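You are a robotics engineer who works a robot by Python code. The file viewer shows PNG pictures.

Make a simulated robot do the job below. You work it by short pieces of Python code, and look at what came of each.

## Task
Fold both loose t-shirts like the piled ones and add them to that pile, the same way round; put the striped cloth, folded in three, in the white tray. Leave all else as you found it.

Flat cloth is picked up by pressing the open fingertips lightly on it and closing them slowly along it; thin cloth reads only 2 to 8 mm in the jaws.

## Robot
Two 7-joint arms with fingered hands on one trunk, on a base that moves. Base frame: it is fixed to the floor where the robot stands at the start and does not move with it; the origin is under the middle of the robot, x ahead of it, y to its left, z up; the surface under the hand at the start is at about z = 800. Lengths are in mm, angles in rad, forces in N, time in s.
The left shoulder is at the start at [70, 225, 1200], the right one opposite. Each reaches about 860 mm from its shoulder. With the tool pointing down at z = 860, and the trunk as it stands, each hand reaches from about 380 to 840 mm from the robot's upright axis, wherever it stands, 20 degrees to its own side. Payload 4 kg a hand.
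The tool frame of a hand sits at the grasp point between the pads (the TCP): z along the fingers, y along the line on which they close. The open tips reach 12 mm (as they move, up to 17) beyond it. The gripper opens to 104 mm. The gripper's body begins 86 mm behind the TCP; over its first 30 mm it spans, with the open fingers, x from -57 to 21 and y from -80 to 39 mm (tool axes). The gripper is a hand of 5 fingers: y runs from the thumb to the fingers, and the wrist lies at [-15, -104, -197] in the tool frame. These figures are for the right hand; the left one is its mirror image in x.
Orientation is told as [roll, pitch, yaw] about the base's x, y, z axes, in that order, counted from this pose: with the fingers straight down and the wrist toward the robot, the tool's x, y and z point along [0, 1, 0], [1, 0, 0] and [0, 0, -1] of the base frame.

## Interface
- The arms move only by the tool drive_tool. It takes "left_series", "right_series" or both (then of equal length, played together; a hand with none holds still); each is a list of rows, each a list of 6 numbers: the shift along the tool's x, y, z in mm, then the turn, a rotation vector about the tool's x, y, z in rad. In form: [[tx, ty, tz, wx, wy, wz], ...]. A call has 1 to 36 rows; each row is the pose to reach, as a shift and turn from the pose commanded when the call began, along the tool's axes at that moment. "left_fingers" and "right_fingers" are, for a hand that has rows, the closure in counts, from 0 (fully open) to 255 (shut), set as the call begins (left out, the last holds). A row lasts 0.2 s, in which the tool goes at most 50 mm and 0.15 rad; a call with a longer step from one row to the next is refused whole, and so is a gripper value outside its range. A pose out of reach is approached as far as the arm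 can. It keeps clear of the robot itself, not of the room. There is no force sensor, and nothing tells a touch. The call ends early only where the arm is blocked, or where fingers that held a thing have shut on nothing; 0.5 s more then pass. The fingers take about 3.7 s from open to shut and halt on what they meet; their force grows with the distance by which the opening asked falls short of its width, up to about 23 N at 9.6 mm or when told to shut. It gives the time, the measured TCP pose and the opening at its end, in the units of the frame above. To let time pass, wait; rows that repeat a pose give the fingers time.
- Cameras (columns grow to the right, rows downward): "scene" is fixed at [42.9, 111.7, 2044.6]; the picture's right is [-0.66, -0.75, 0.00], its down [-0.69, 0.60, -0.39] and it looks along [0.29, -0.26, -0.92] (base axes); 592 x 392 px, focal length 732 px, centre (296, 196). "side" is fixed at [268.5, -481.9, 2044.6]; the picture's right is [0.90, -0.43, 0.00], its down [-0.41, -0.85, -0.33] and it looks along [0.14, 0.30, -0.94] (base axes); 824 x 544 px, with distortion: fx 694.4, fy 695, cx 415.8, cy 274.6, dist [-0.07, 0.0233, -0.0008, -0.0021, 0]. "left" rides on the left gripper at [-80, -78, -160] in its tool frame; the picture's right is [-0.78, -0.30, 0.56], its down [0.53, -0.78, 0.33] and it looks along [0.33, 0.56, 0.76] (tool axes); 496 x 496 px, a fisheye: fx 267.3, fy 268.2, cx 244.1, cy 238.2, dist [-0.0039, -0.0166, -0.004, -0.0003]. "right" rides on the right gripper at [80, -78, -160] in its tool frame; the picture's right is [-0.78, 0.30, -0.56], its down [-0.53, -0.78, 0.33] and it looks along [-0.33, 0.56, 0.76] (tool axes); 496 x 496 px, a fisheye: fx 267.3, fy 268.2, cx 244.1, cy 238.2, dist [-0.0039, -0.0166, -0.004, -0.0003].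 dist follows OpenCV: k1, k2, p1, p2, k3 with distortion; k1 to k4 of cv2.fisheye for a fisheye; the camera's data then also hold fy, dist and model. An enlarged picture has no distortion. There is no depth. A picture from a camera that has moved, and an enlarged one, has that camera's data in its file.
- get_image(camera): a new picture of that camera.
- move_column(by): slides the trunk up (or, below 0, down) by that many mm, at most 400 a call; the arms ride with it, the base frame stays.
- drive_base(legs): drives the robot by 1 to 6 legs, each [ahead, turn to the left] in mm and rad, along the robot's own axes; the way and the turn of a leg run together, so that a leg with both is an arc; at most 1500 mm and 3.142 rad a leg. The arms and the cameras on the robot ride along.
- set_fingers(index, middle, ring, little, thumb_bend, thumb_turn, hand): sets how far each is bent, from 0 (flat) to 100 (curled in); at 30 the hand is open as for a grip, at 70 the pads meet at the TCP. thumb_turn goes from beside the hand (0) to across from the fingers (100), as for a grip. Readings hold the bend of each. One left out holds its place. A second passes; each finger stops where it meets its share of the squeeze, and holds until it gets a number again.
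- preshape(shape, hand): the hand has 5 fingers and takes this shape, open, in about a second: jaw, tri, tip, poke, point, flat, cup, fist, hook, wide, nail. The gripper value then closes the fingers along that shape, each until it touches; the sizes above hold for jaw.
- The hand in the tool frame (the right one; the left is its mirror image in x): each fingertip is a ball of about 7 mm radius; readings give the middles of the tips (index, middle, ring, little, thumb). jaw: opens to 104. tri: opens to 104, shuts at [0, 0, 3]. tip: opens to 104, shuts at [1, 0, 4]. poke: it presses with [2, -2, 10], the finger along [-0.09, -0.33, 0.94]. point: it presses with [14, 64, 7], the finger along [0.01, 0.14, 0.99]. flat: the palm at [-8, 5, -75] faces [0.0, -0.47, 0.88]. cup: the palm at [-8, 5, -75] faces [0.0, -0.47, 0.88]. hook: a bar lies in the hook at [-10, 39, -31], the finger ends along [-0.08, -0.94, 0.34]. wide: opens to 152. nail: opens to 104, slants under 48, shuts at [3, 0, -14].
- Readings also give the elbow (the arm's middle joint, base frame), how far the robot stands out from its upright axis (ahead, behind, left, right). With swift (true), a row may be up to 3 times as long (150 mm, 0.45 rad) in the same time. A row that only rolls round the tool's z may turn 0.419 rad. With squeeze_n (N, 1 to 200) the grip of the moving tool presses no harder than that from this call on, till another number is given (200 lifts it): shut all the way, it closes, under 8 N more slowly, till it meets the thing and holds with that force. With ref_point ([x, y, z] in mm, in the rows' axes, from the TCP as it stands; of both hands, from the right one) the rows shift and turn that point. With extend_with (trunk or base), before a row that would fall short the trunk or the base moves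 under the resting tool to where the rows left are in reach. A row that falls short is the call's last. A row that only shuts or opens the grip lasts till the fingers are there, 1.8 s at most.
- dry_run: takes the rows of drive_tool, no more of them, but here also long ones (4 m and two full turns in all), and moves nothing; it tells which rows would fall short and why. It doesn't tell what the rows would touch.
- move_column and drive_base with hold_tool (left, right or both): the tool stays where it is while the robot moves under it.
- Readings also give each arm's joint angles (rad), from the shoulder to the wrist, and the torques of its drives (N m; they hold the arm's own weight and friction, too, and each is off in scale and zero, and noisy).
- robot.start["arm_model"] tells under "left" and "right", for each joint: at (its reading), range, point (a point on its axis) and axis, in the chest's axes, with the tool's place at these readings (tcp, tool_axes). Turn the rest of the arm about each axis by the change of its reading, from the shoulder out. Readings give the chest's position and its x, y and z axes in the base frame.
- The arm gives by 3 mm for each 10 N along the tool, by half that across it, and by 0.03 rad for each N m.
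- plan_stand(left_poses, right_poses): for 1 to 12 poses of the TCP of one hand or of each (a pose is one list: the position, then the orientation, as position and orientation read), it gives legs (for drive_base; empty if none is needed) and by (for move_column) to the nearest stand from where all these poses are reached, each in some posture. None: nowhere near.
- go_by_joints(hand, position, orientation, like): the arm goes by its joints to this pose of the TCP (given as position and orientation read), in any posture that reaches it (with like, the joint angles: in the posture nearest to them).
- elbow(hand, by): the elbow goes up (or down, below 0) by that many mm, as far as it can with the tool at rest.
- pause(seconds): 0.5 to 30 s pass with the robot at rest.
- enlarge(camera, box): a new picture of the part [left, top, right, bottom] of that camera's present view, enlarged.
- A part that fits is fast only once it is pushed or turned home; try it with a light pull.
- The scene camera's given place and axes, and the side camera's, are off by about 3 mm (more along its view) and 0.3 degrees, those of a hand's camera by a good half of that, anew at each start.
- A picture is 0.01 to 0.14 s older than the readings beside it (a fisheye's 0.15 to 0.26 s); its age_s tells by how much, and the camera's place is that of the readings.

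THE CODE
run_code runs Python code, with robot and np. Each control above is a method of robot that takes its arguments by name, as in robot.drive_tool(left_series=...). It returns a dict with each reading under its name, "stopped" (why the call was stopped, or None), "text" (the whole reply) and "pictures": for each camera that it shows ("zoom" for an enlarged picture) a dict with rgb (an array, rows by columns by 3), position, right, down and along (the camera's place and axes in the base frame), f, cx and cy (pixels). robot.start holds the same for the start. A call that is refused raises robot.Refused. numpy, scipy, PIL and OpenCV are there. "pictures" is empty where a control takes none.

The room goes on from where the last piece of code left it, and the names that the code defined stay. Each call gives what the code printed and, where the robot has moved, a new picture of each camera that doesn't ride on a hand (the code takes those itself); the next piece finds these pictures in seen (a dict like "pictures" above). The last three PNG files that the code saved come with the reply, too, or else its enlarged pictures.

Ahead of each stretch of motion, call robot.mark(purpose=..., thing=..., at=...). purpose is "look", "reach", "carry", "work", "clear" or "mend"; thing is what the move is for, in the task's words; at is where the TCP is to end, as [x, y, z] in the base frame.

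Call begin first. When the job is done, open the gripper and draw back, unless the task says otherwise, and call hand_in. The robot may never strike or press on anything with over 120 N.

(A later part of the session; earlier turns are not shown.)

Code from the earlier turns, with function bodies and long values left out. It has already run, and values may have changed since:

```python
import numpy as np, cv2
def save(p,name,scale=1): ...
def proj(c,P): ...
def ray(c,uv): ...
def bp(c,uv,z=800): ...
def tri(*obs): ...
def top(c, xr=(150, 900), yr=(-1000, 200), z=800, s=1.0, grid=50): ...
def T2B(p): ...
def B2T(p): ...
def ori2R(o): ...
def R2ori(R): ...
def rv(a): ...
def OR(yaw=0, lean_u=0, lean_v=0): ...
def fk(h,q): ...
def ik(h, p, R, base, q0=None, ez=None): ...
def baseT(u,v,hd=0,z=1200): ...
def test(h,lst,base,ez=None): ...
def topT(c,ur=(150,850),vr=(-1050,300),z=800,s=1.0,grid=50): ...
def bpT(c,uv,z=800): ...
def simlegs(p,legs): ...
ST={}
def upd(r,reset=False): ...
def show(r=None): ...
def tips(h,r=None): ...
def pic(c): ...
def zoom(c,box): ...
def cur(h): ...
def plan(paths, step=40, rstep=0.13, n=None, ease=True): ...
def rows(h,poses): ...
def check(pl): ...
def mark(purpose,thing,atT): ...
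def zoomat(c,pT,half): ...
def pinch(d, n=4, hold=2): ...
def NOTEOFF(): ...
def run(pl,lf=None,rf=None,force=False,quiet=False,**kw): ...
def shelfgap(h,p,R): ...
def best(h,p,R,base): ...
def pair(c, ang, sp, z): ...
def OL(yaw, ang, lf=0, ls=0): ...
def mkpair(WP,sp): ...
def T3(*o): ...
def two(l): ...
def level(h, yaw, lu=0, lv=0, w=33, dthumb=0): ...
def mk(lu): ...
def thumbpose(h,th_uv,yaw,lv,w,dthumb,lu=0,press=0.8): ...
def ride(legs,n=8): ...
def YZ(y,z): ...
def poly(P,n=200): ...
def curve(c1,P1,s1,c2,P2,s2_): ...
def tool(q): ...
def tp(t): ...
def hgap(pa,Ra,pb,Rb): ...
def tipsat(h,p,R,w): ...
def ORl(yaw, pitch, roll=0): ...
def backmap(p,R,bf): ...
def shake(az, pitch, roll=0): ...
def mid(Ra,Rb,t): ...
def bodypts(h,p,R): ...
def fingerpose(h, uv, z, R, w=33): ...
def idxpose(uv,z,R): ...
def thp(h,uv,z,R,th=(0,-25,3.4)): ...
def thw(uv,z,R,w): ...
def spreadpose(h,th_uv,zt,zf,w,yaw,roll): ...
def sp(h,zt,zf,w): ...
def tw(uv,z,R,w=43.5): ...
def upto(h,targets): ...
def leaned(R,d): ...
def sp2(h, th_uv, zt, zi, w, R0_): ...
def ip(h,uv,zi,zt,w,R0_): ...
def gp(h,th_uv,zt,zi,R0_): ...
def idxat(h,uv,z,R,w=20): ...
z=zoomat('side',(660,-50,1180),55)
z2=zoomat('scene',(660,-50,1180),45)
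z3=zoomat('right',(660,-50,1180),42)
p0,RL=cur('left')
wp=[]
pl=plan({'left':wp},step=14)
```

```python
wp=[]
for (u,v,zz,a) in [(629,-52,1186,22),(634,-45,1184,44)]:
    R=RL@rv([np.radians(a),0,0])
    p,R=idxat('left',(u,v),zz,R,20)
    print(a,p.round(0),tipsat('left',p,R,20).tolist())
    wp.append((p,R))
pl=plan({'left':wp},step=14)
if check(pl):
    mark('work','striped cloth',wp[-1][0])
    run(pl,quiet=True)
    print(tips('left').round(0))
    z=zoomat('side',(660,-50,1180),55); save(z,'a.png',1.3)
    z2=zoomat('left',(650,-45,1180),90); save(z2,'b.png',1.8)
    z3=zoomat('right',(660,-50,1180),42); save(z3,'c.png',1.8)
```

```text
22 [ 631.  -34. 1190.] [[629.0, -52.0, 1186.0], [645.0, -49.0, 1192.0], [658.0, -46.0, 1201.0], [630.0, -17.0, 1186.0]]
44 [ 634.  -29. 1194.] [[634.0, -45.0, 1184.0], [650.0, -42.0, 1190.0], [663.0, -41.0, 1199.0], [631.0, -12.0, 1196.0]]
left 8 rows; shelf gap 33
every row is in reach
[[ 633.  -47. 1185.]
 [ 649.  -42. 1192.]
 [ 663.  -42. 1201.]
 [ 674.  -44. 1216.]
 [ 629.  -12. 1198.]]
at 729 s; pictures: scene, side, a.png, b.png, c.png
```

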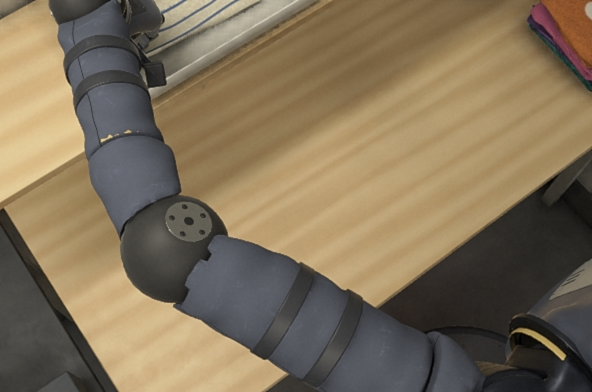

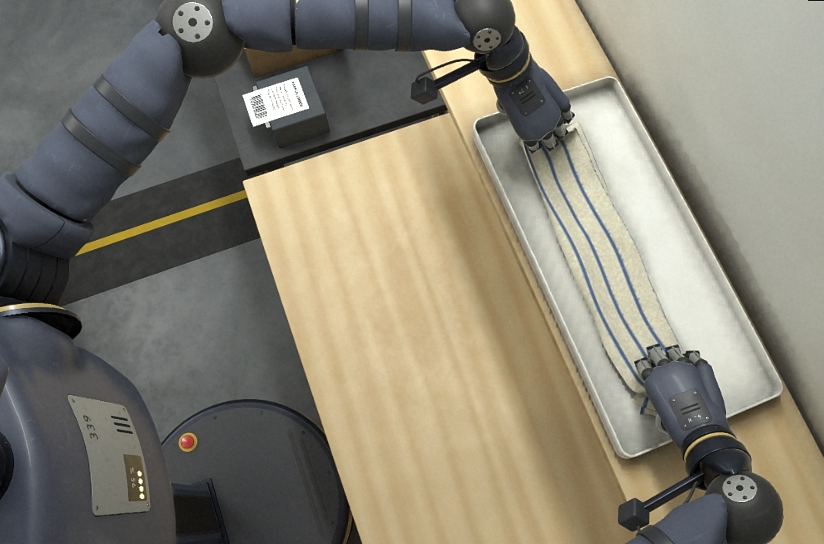

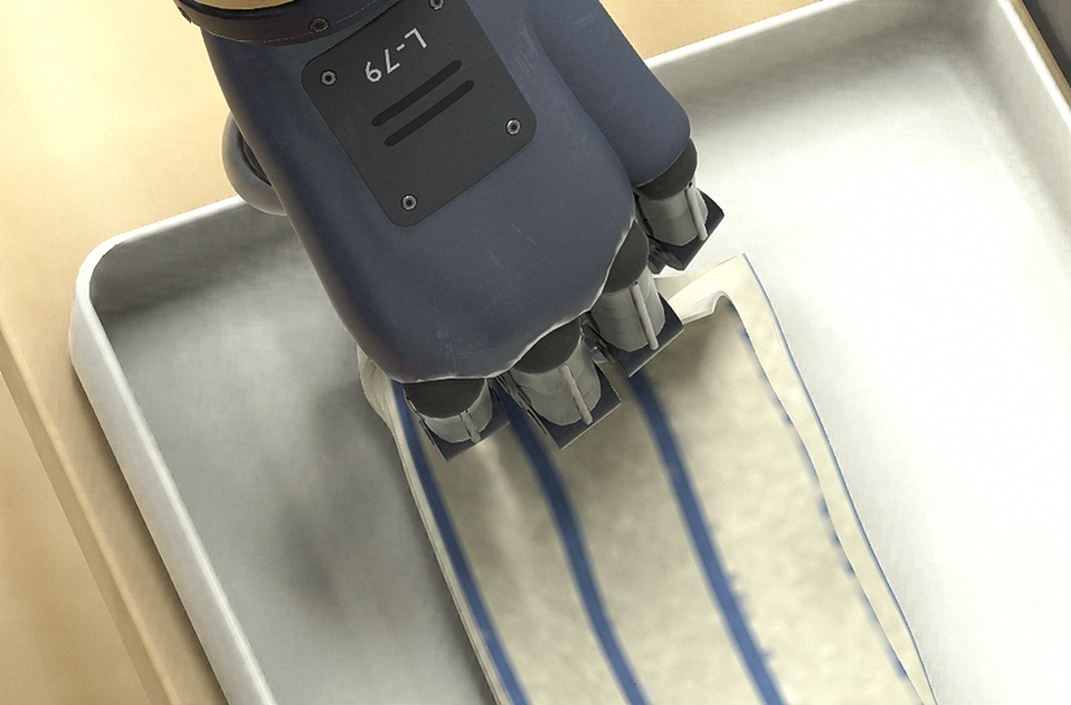

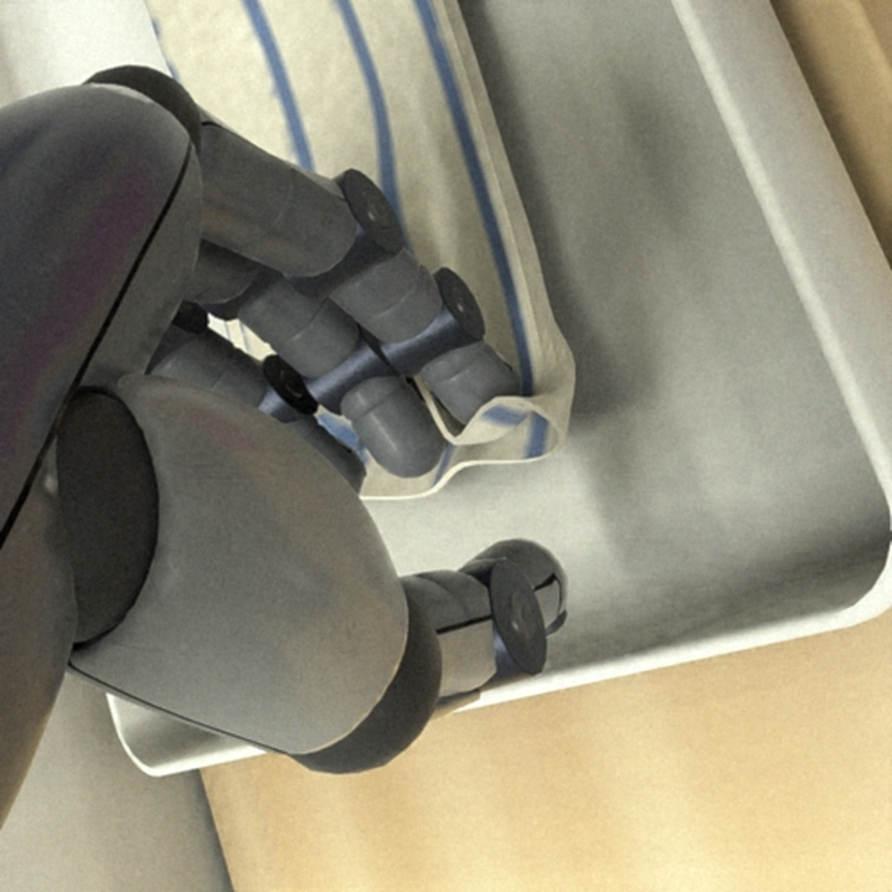

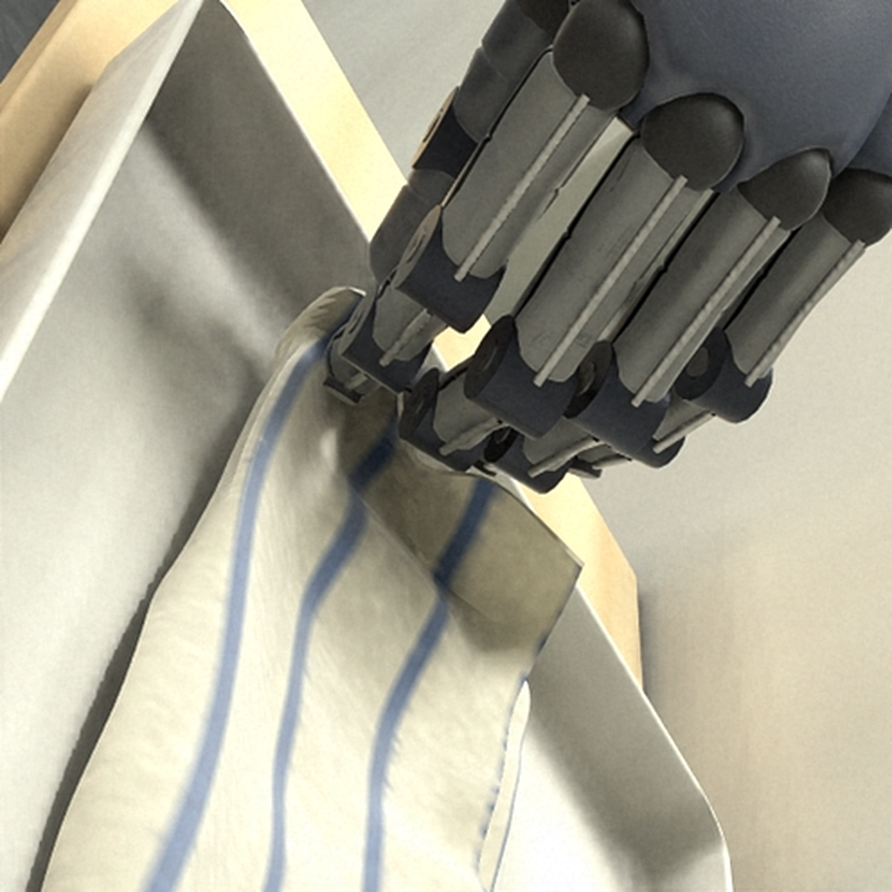

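```python
wp=[]
for (u,v,zz,a) in [(635,-41,1186,54),(637,-30,1187,58),(637,-21,1192,56),(636,-16,1212,48),(625,-16,1245,36)]:
    R=RL@rv([np.radians(a),0,0])
    p,R=idxat('left',(u,v),zz,R,20)
    print(a,p.round(0),tipsat('left',p,R,20).tolist())
    wp.append((p,R))
pl=plan({'left':wp},step=12)
if check(pl):
    mark('work','striped cloth',wp[-1][0])
    run(pl,quiet=True)
    print(tips('left').round(0))
    z=zoomat('side',(660,-50,1180),55); save(z,'a.png',1.3)
    z2=zoomat('left',(650,-45,1180),90); save(z2,'b.png',1.8)
    z3=zoomat('right',(660,-50,1180),42); save(z3,'c.png',1.8)
```

```text
54 [ 634.  -27. 1199.] [[635.0, -41.0, 1186.0], [651.0, -38.0, 1192.0], [664.0, -38.0, 1201.0], [630.0, -11.0, 1203.0]]
58 [ 636.  -17. 1201.] [[637.0, -30.0, 1187.0], [653.0, -27.0, 1193.0], [667.0, -27.0, 1202.0], [632.0, -1.0, 1206.0]]
56 [ 636.   -8. 1205.] [[637.0, -21.0, 1192.0], [653.0, -18.0, 1198.0], [666.0, -18.0, 1207.0], [632.0, 8.0, 1210.0]]
48 [ 6.360e+02 -1.000e+00  1.223e+03] [[636.0, -16.0, 1212.0], [652.0, -13.0, 1218.0], [665.0, -12.0, 1227.0], [632.0, 16.0, 1226.0]]
36 [6.260e+02 1.000e+00 1.253e+03] [[625.0, -16.0, 1245.0], [641.0, -13.0, 1251.0], [654.0, -11.0, 1260.0], [623.0, 18.0, 1253.0]]
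left 9 rows; shelf gap 35
every row is in reach
[[ 625.  -16. 1245.]
 [ 641.  -14. 1251.]
 [ 655.  -13. 1261.]
 [ 666.  -14. 1277.]
 [ 622.   18. 1253.]]
at 732 s; pictures: scene, side, a.png, b.png, c.png
```

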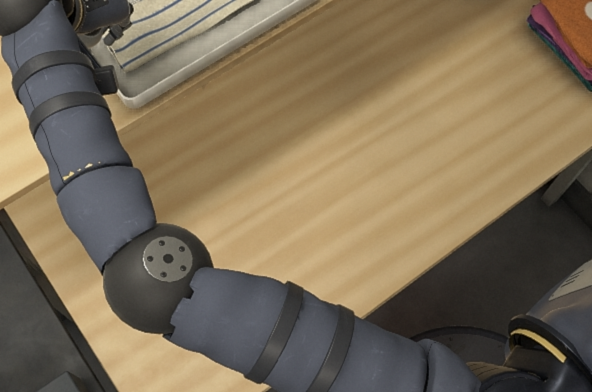

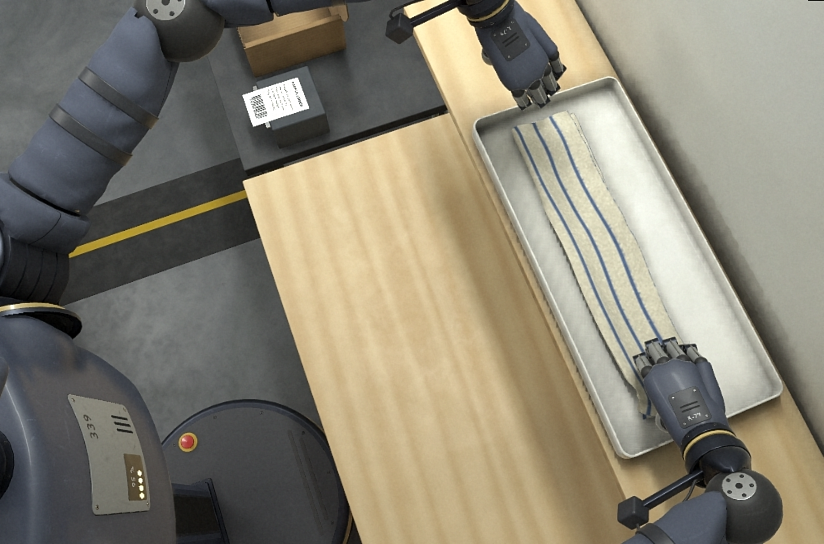

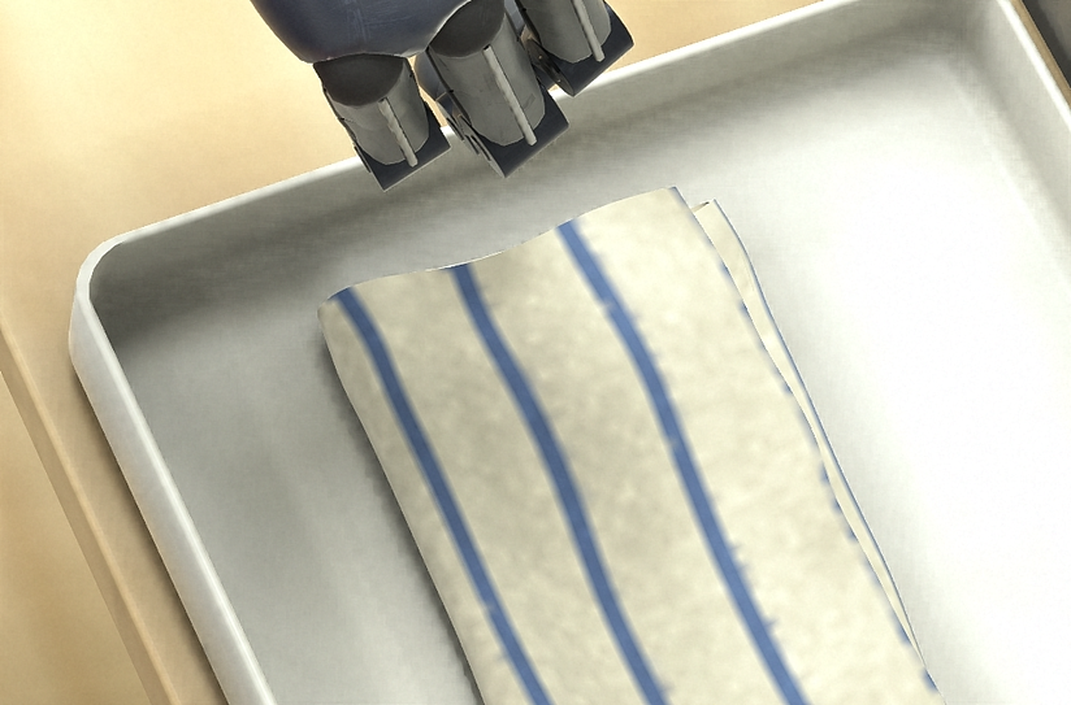

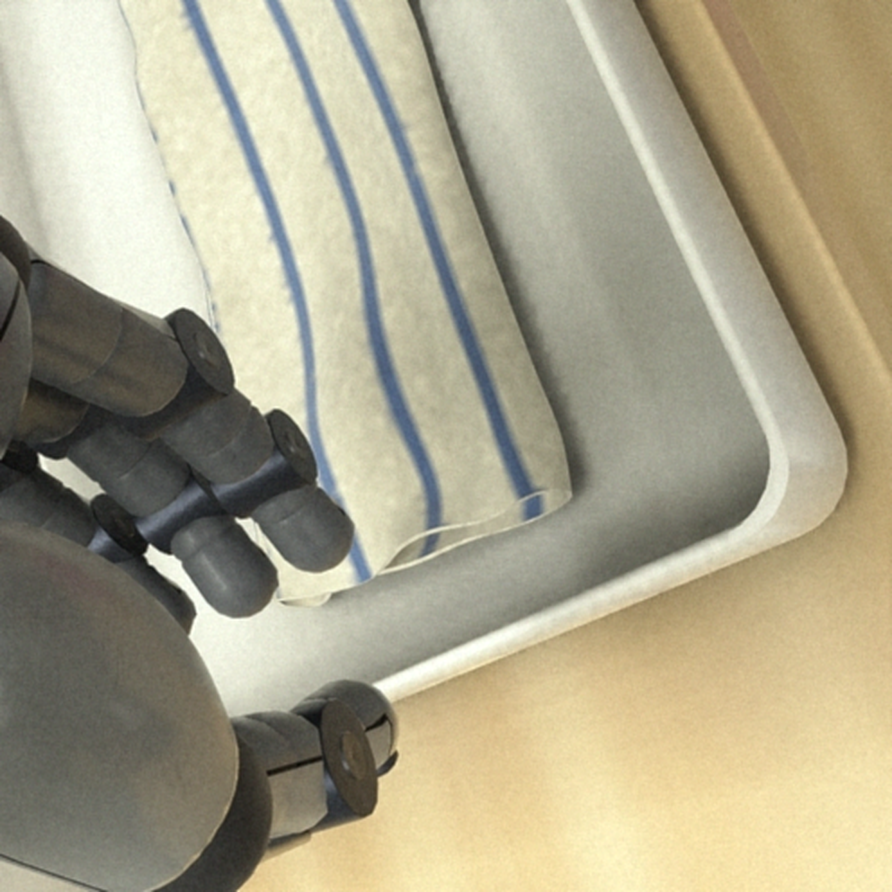

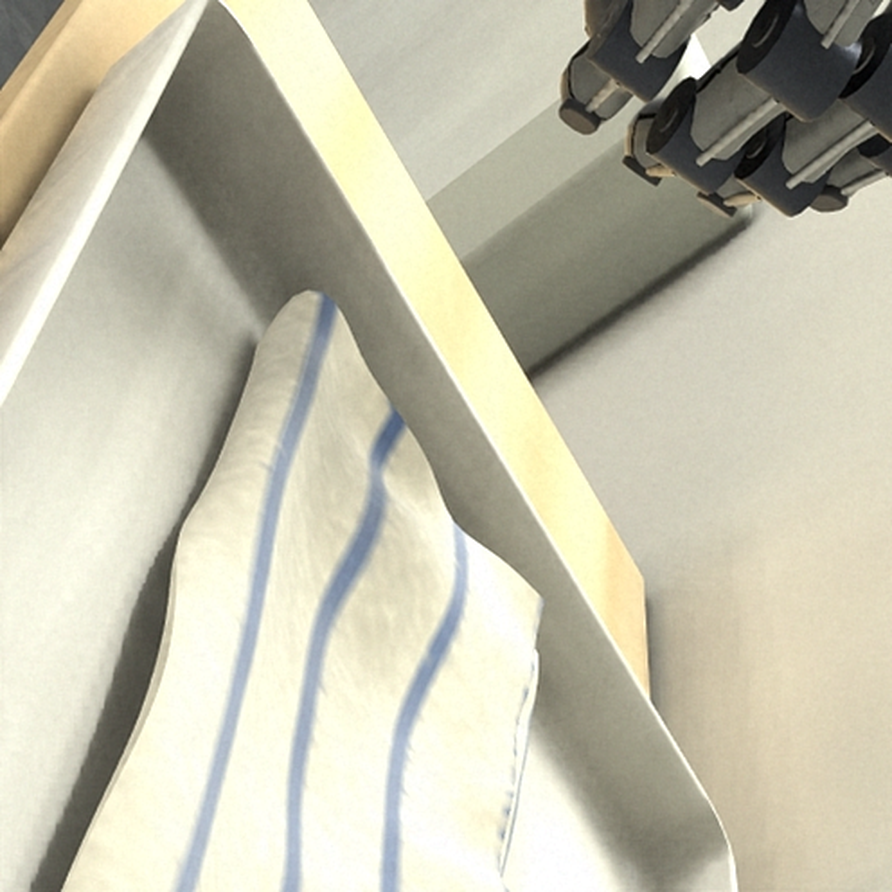

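```python
show()
print(tips('right').round(0), cur('right')[0], ST['chest position'])
z=zoomat('side',(680,-243,1190),205)
save(topT(z,(530,830),(-530,40),1172,2,20),'a.png',1)
z3=zoomat('right',(650,-440,1175),100); save(z3,'c.png',1.8)
```

```text
t 732.2 stopped None base [ -91. -298.] -0.001 chest z 1349.8
left [6.2540e+02 2.0000e-01 1.2533e+03] dev [-0.1 -0.8  0.1] w 21.1 el [ 247.  104. 1435.] q [ 1.9   0.61 -1.95  0.84 -0.85  1.14  1.76]
right [ 642.3 -422.1 1183.9] dev [-2.6  1.9  3.9] w 38.5 el [ 297. -606. 1346.] q [ 1.56  0.33 -1.52  0.52 -0.77  1.23  1.53]
[[ 638. -396. 1184.]
 [ 654. -397. 1189.]
 [ 668. -398. 1196.]
 [ 679. -399. 1213.]
 [ 644. -447. 1175.]] [ 644.95299332 -423.97051606 1179.95291811] [-115.9, -284.0, 1349.8]
at 732 s; pictures: a.png, c.png
```

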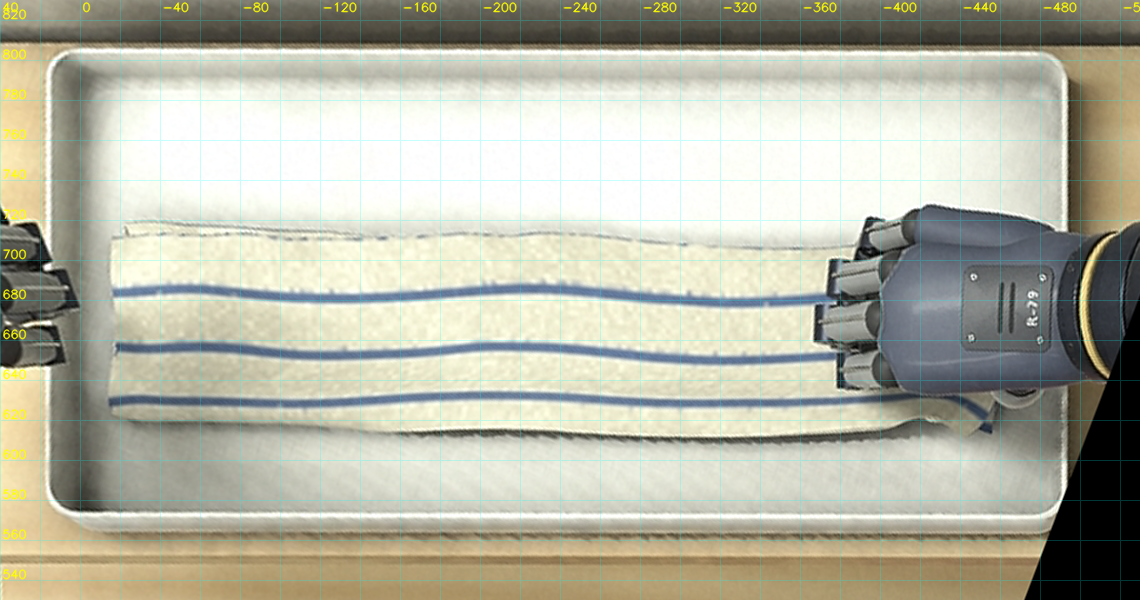

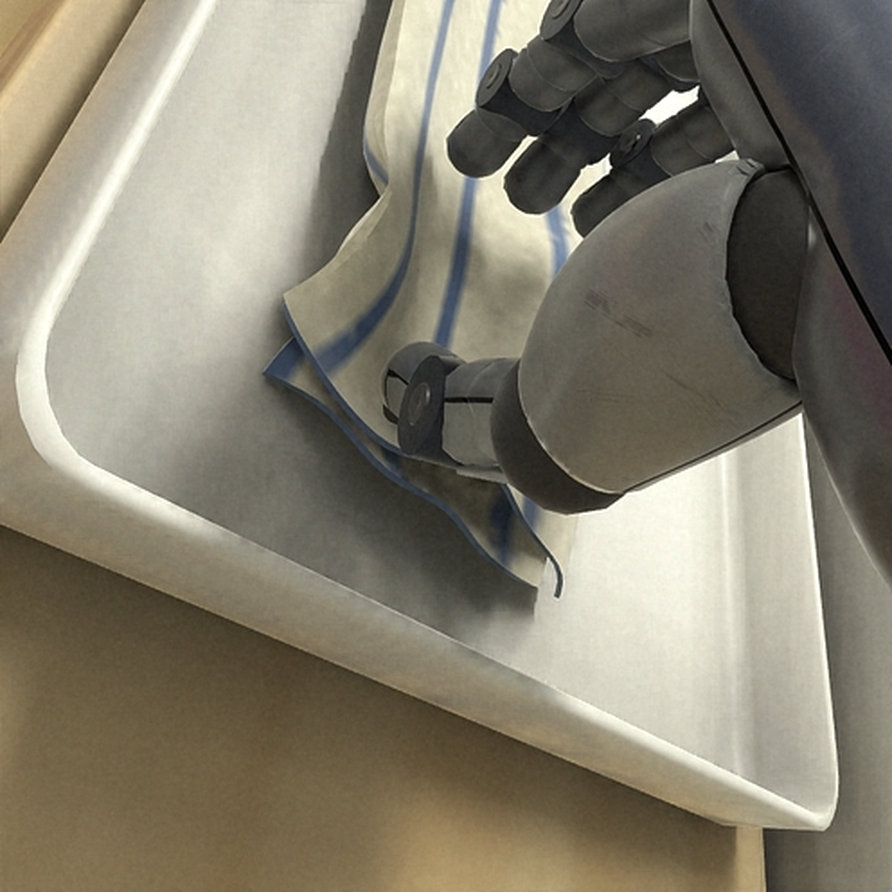

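```python
pr,RR=cur('right'); plf,RLf=cur('left')
Rl2=RL@rv([np.radians(26),0,0])
pl=plan({'right':[((644,-424,1200),None),((635,-440,1235),None),((590,-500,1270),None)],
         'left':[((618,0,1258),None),((600,3,1265),None),((570,10,1275),Rl2)]},step=30)
if check(pl):
    mark('clear','striped cloth',(590,-500,1270))
    run(pl)
    z=zoomat('side',(680,-243,1190),205)
    save(topT(z,(530,830),(-530,40),1172,2,20),'a.png',1)
    z2=zoomat('side',(660,-440,1180),55); save(z2,'b.png',1.3)
    z3=zoomat('right',(650,-420,1175),80); save(z3,'c.png',1.8)
```

```text
right 7 rows; shelf gap 48
left 7 rows; shelf gap 73
hand gap 285
every row is in reach
t 734.8 stopped None base [ -91. -298.] -0.001 chest z 1349.8
left [ 569.2    9.  1275.2] dev [-0.8 -1.   0.2] w 21.1 el [ 194.  169. 1431.] q [ 1.96  0.86 -1.89  1.14 -0.79  1.11  1.76]
right [ 587.8 -500.6 1270.4] dev [-2.2 -0.6  0.4] w 36.0 el [ 249. -705. 1385.] q [ 1.69  0.66 -1.51  0.91 -0.78  1.28  1.7 ]
at 735 s; pictures: scene, side, a.png, b.png, c.png
```

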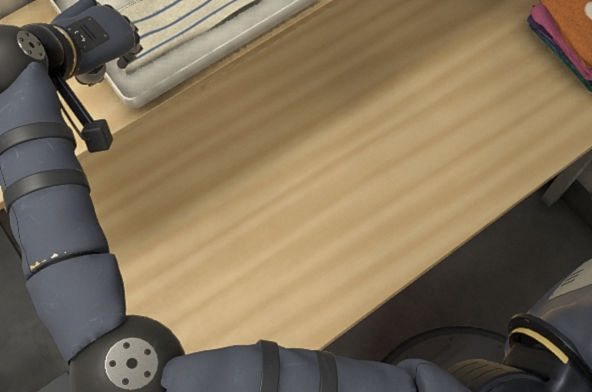

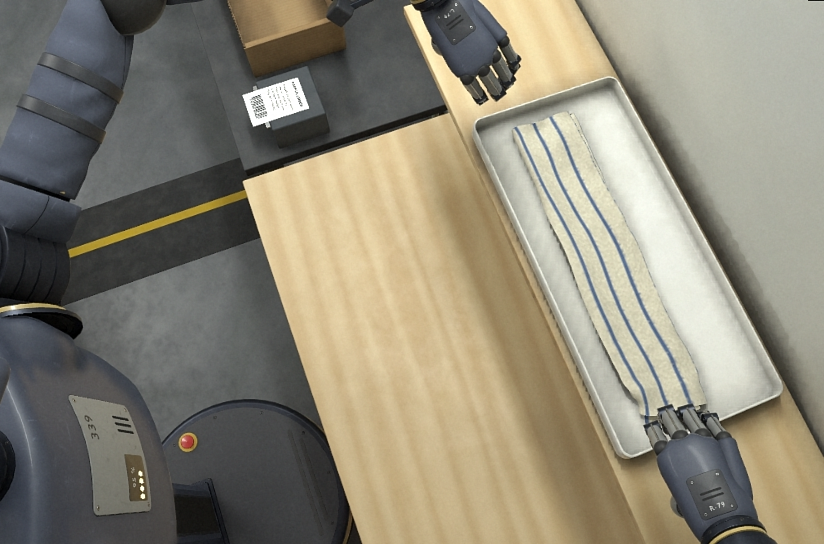

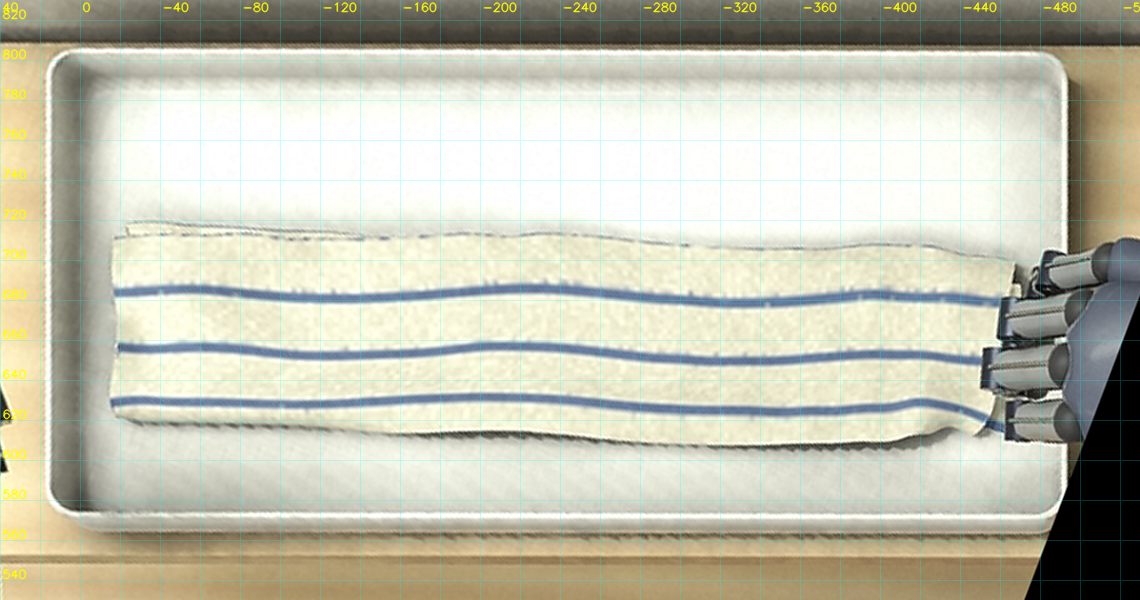

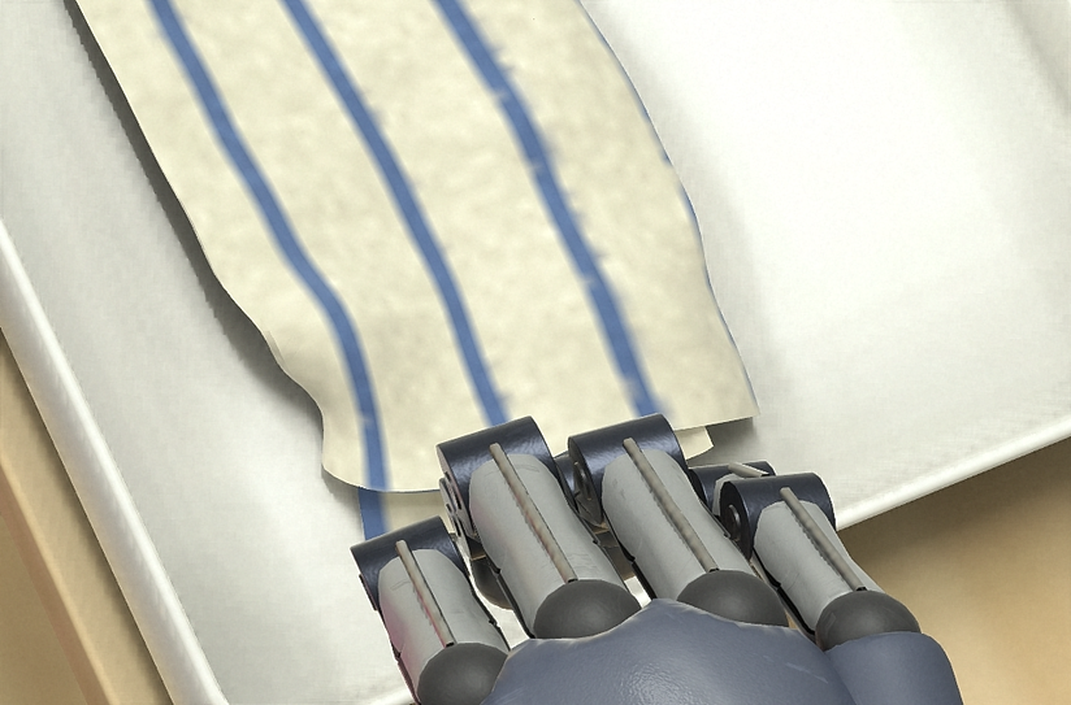

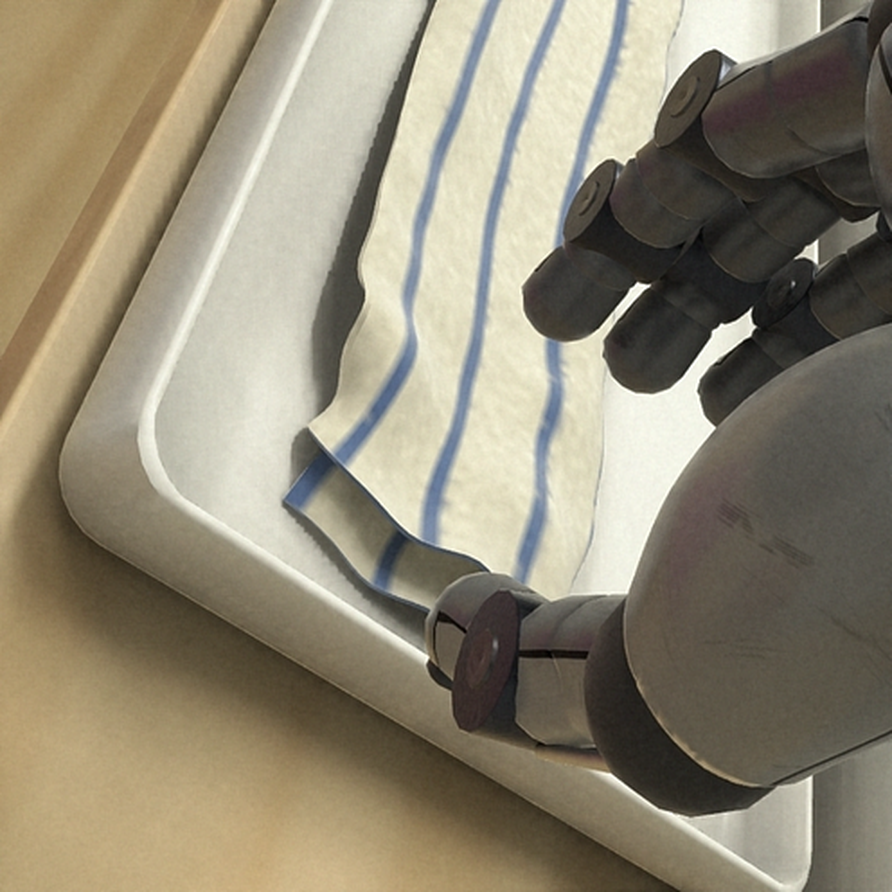

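```python
pl=plan({'right':[((450,-520,1285),None)],'left':[((440,0,1285),None)]},step=36)
if check(pl):
    mark('clear','striped cloth',(450,-520,1285))
    run(pl,lf=0,rf=0)
    z=zoomat('side',(680,-243,1190),205)
    save(topT(z,(530,830),(-530,40),1172,2,20),'a.png',1)
    z2=zoomat('left',(390,-870,850),45); save(z2,'b.png',1.8)
    z3=zoomat('scene',(390,-870,850),70); save(z3,'c.png',1.8)
```

```text
right 6 rows; shelf gap 91
left 6 rows; shelf gap 91
hand gap 376
every row is in reach
t 736.5 stopped None base [ -91. -298.] -0.001 chest z 1350.5
left [ 439.3   -1.4 1285.4] dev [-0.7 -1.4  0.4] w 96.9 el [  92.  233. 1421.] q [ 2.19  1.21 -1.97  1.75 -0.96  1.05  2.05]
right [ 448.3 -521.2 1285.2] dev [-1.7 -1.2  0.2] w 95.9 el [ 139. -805. 1385.] q [ 1.78  1.11 -1.54  1.63 -0.81  1.12  1.96]
at 738 s; pictures: scene, side, a.png, b.png, c.png
```

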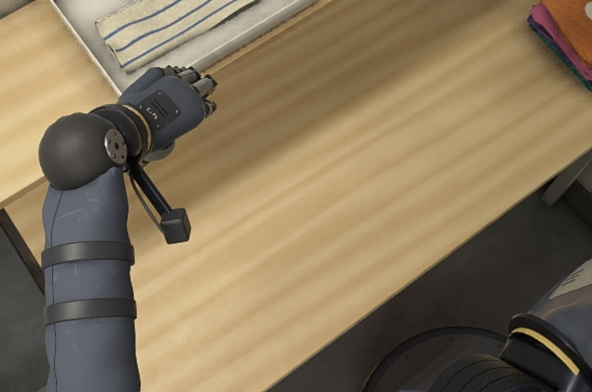

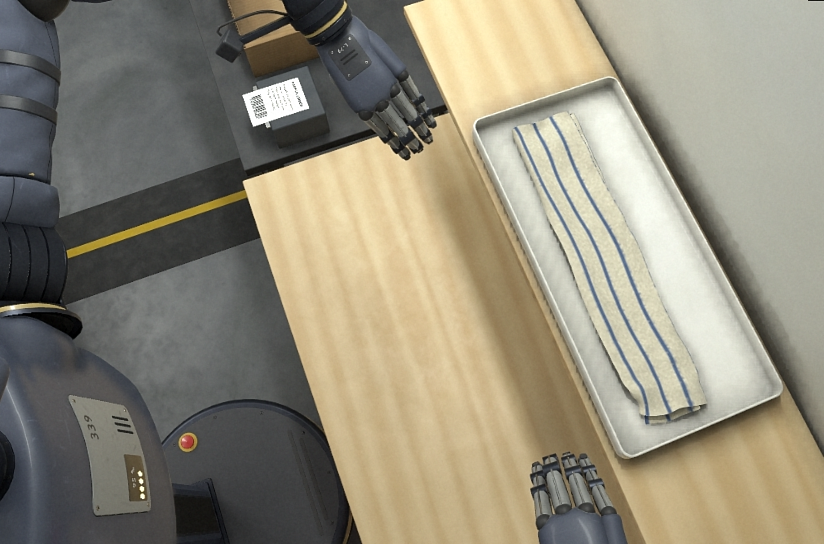

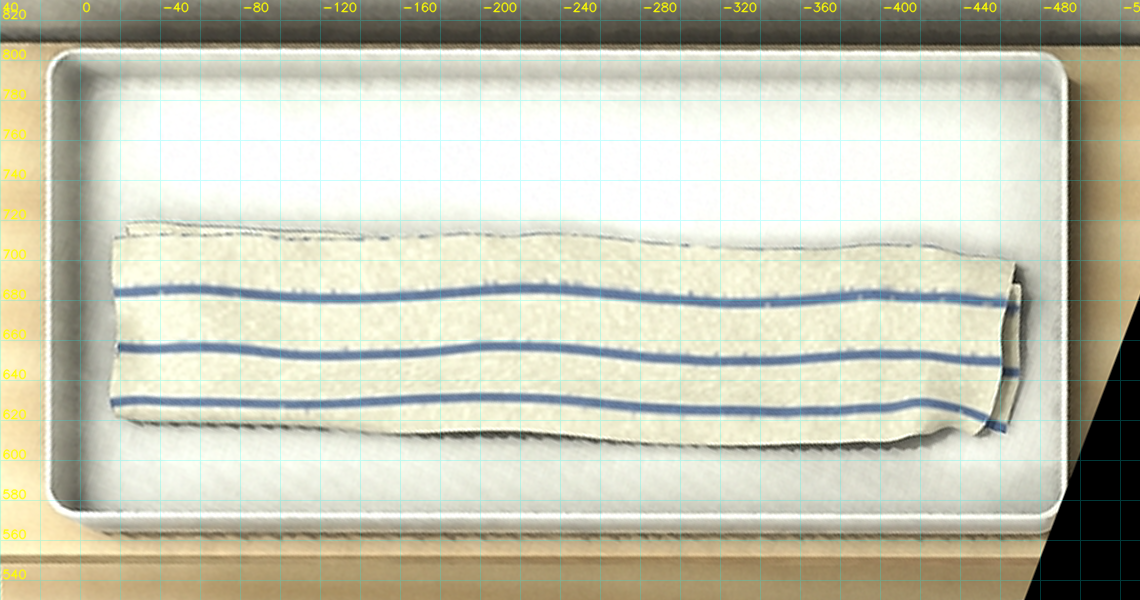

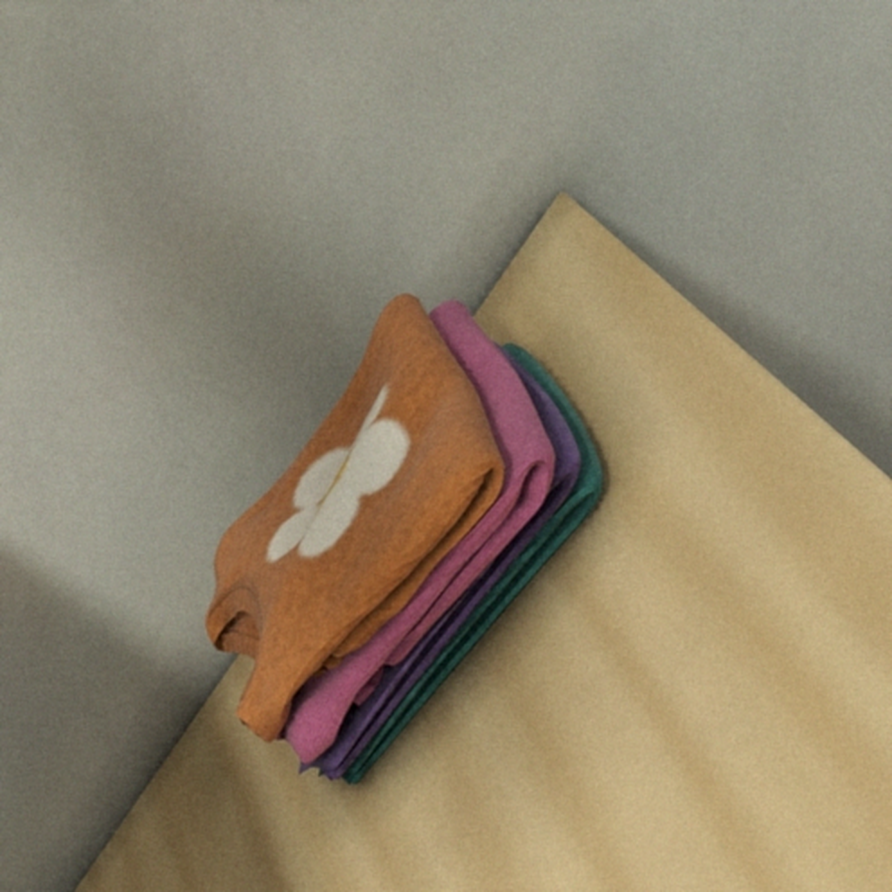

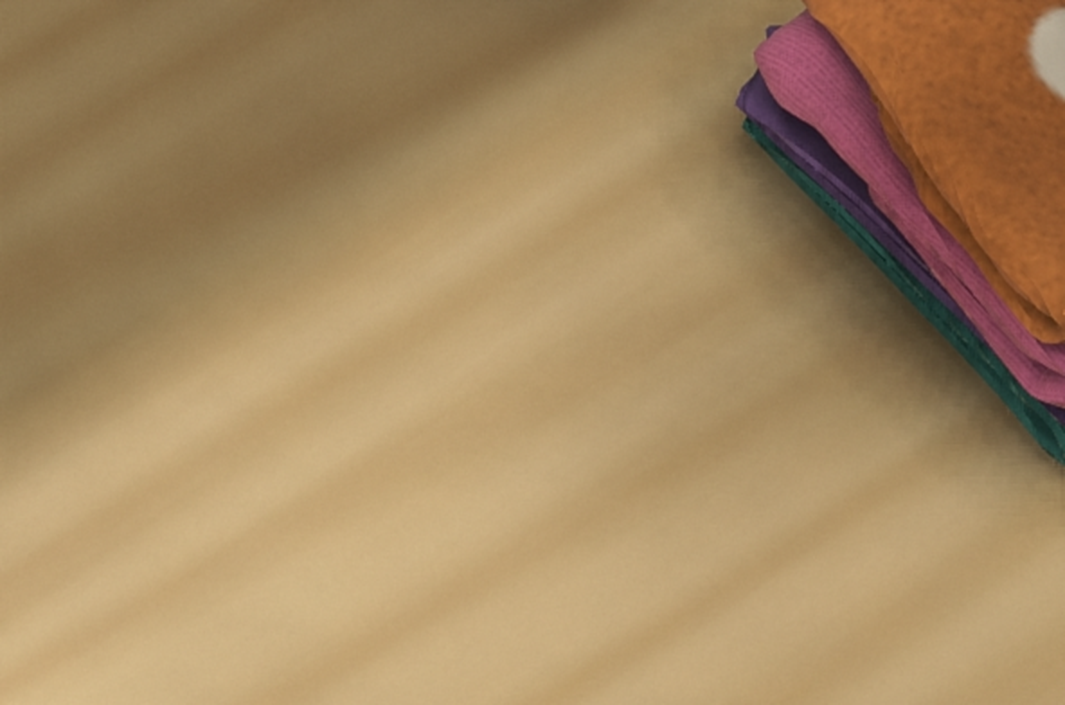

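```python
a=robot.start['pictures']['side']['rgb']; b=pic('side')['rgb']
save(np.vstack([a,b]),'a.png',1)
a=robot.start['pictures']['scene']['rgb']; b=pic('scene')['rgb']
save(np.hstack([a,b]),'b.png',1)
```

```text
at 740 s; pictures: a.png, b.png
```

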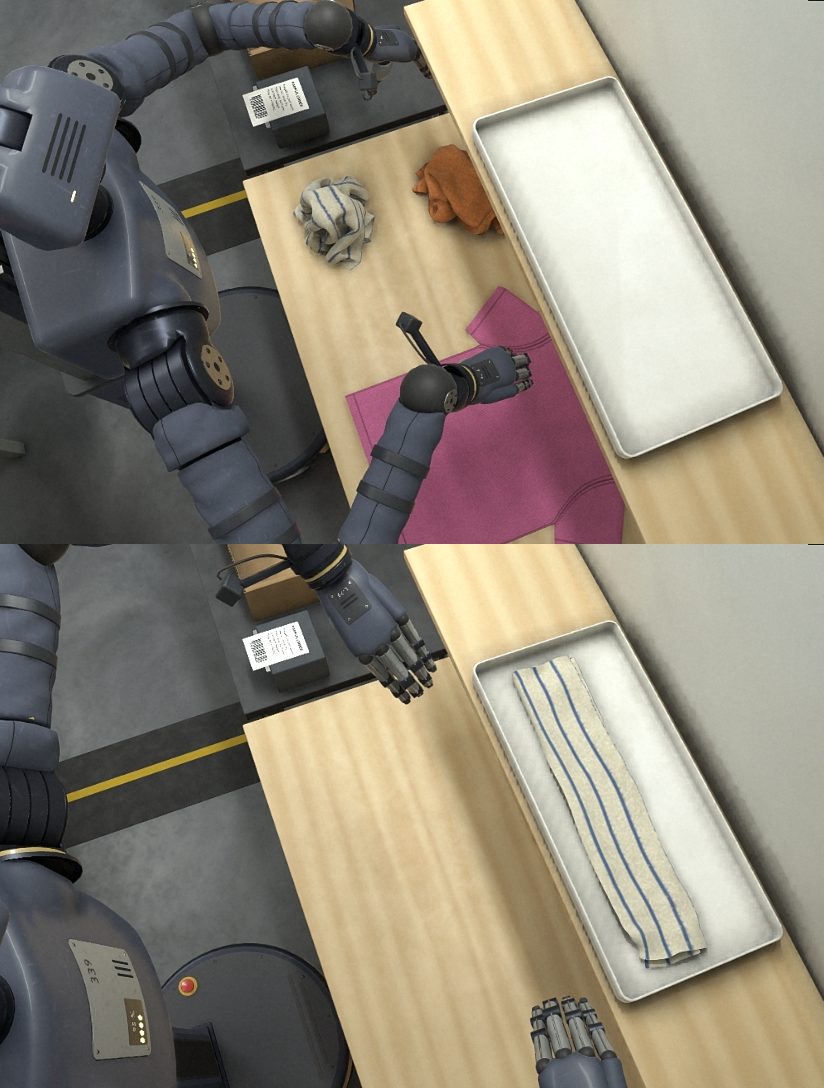

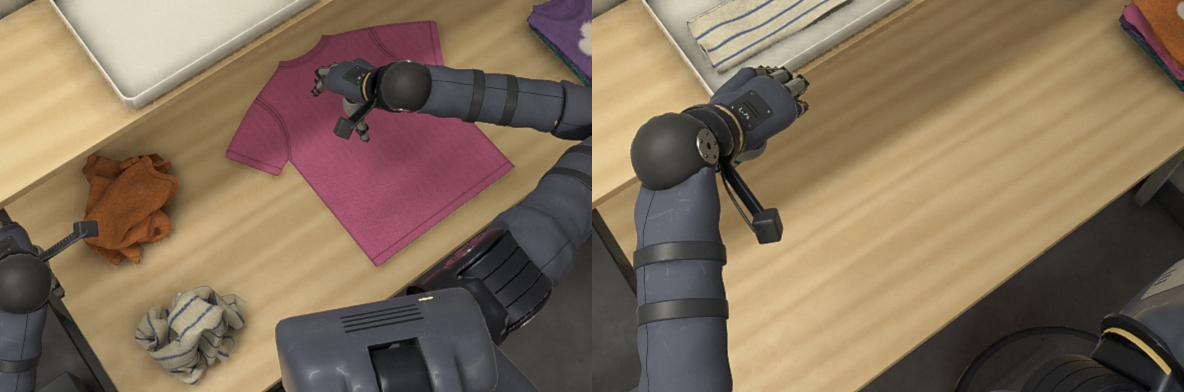

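Request:
hand_in()

```text
Handed in.
```

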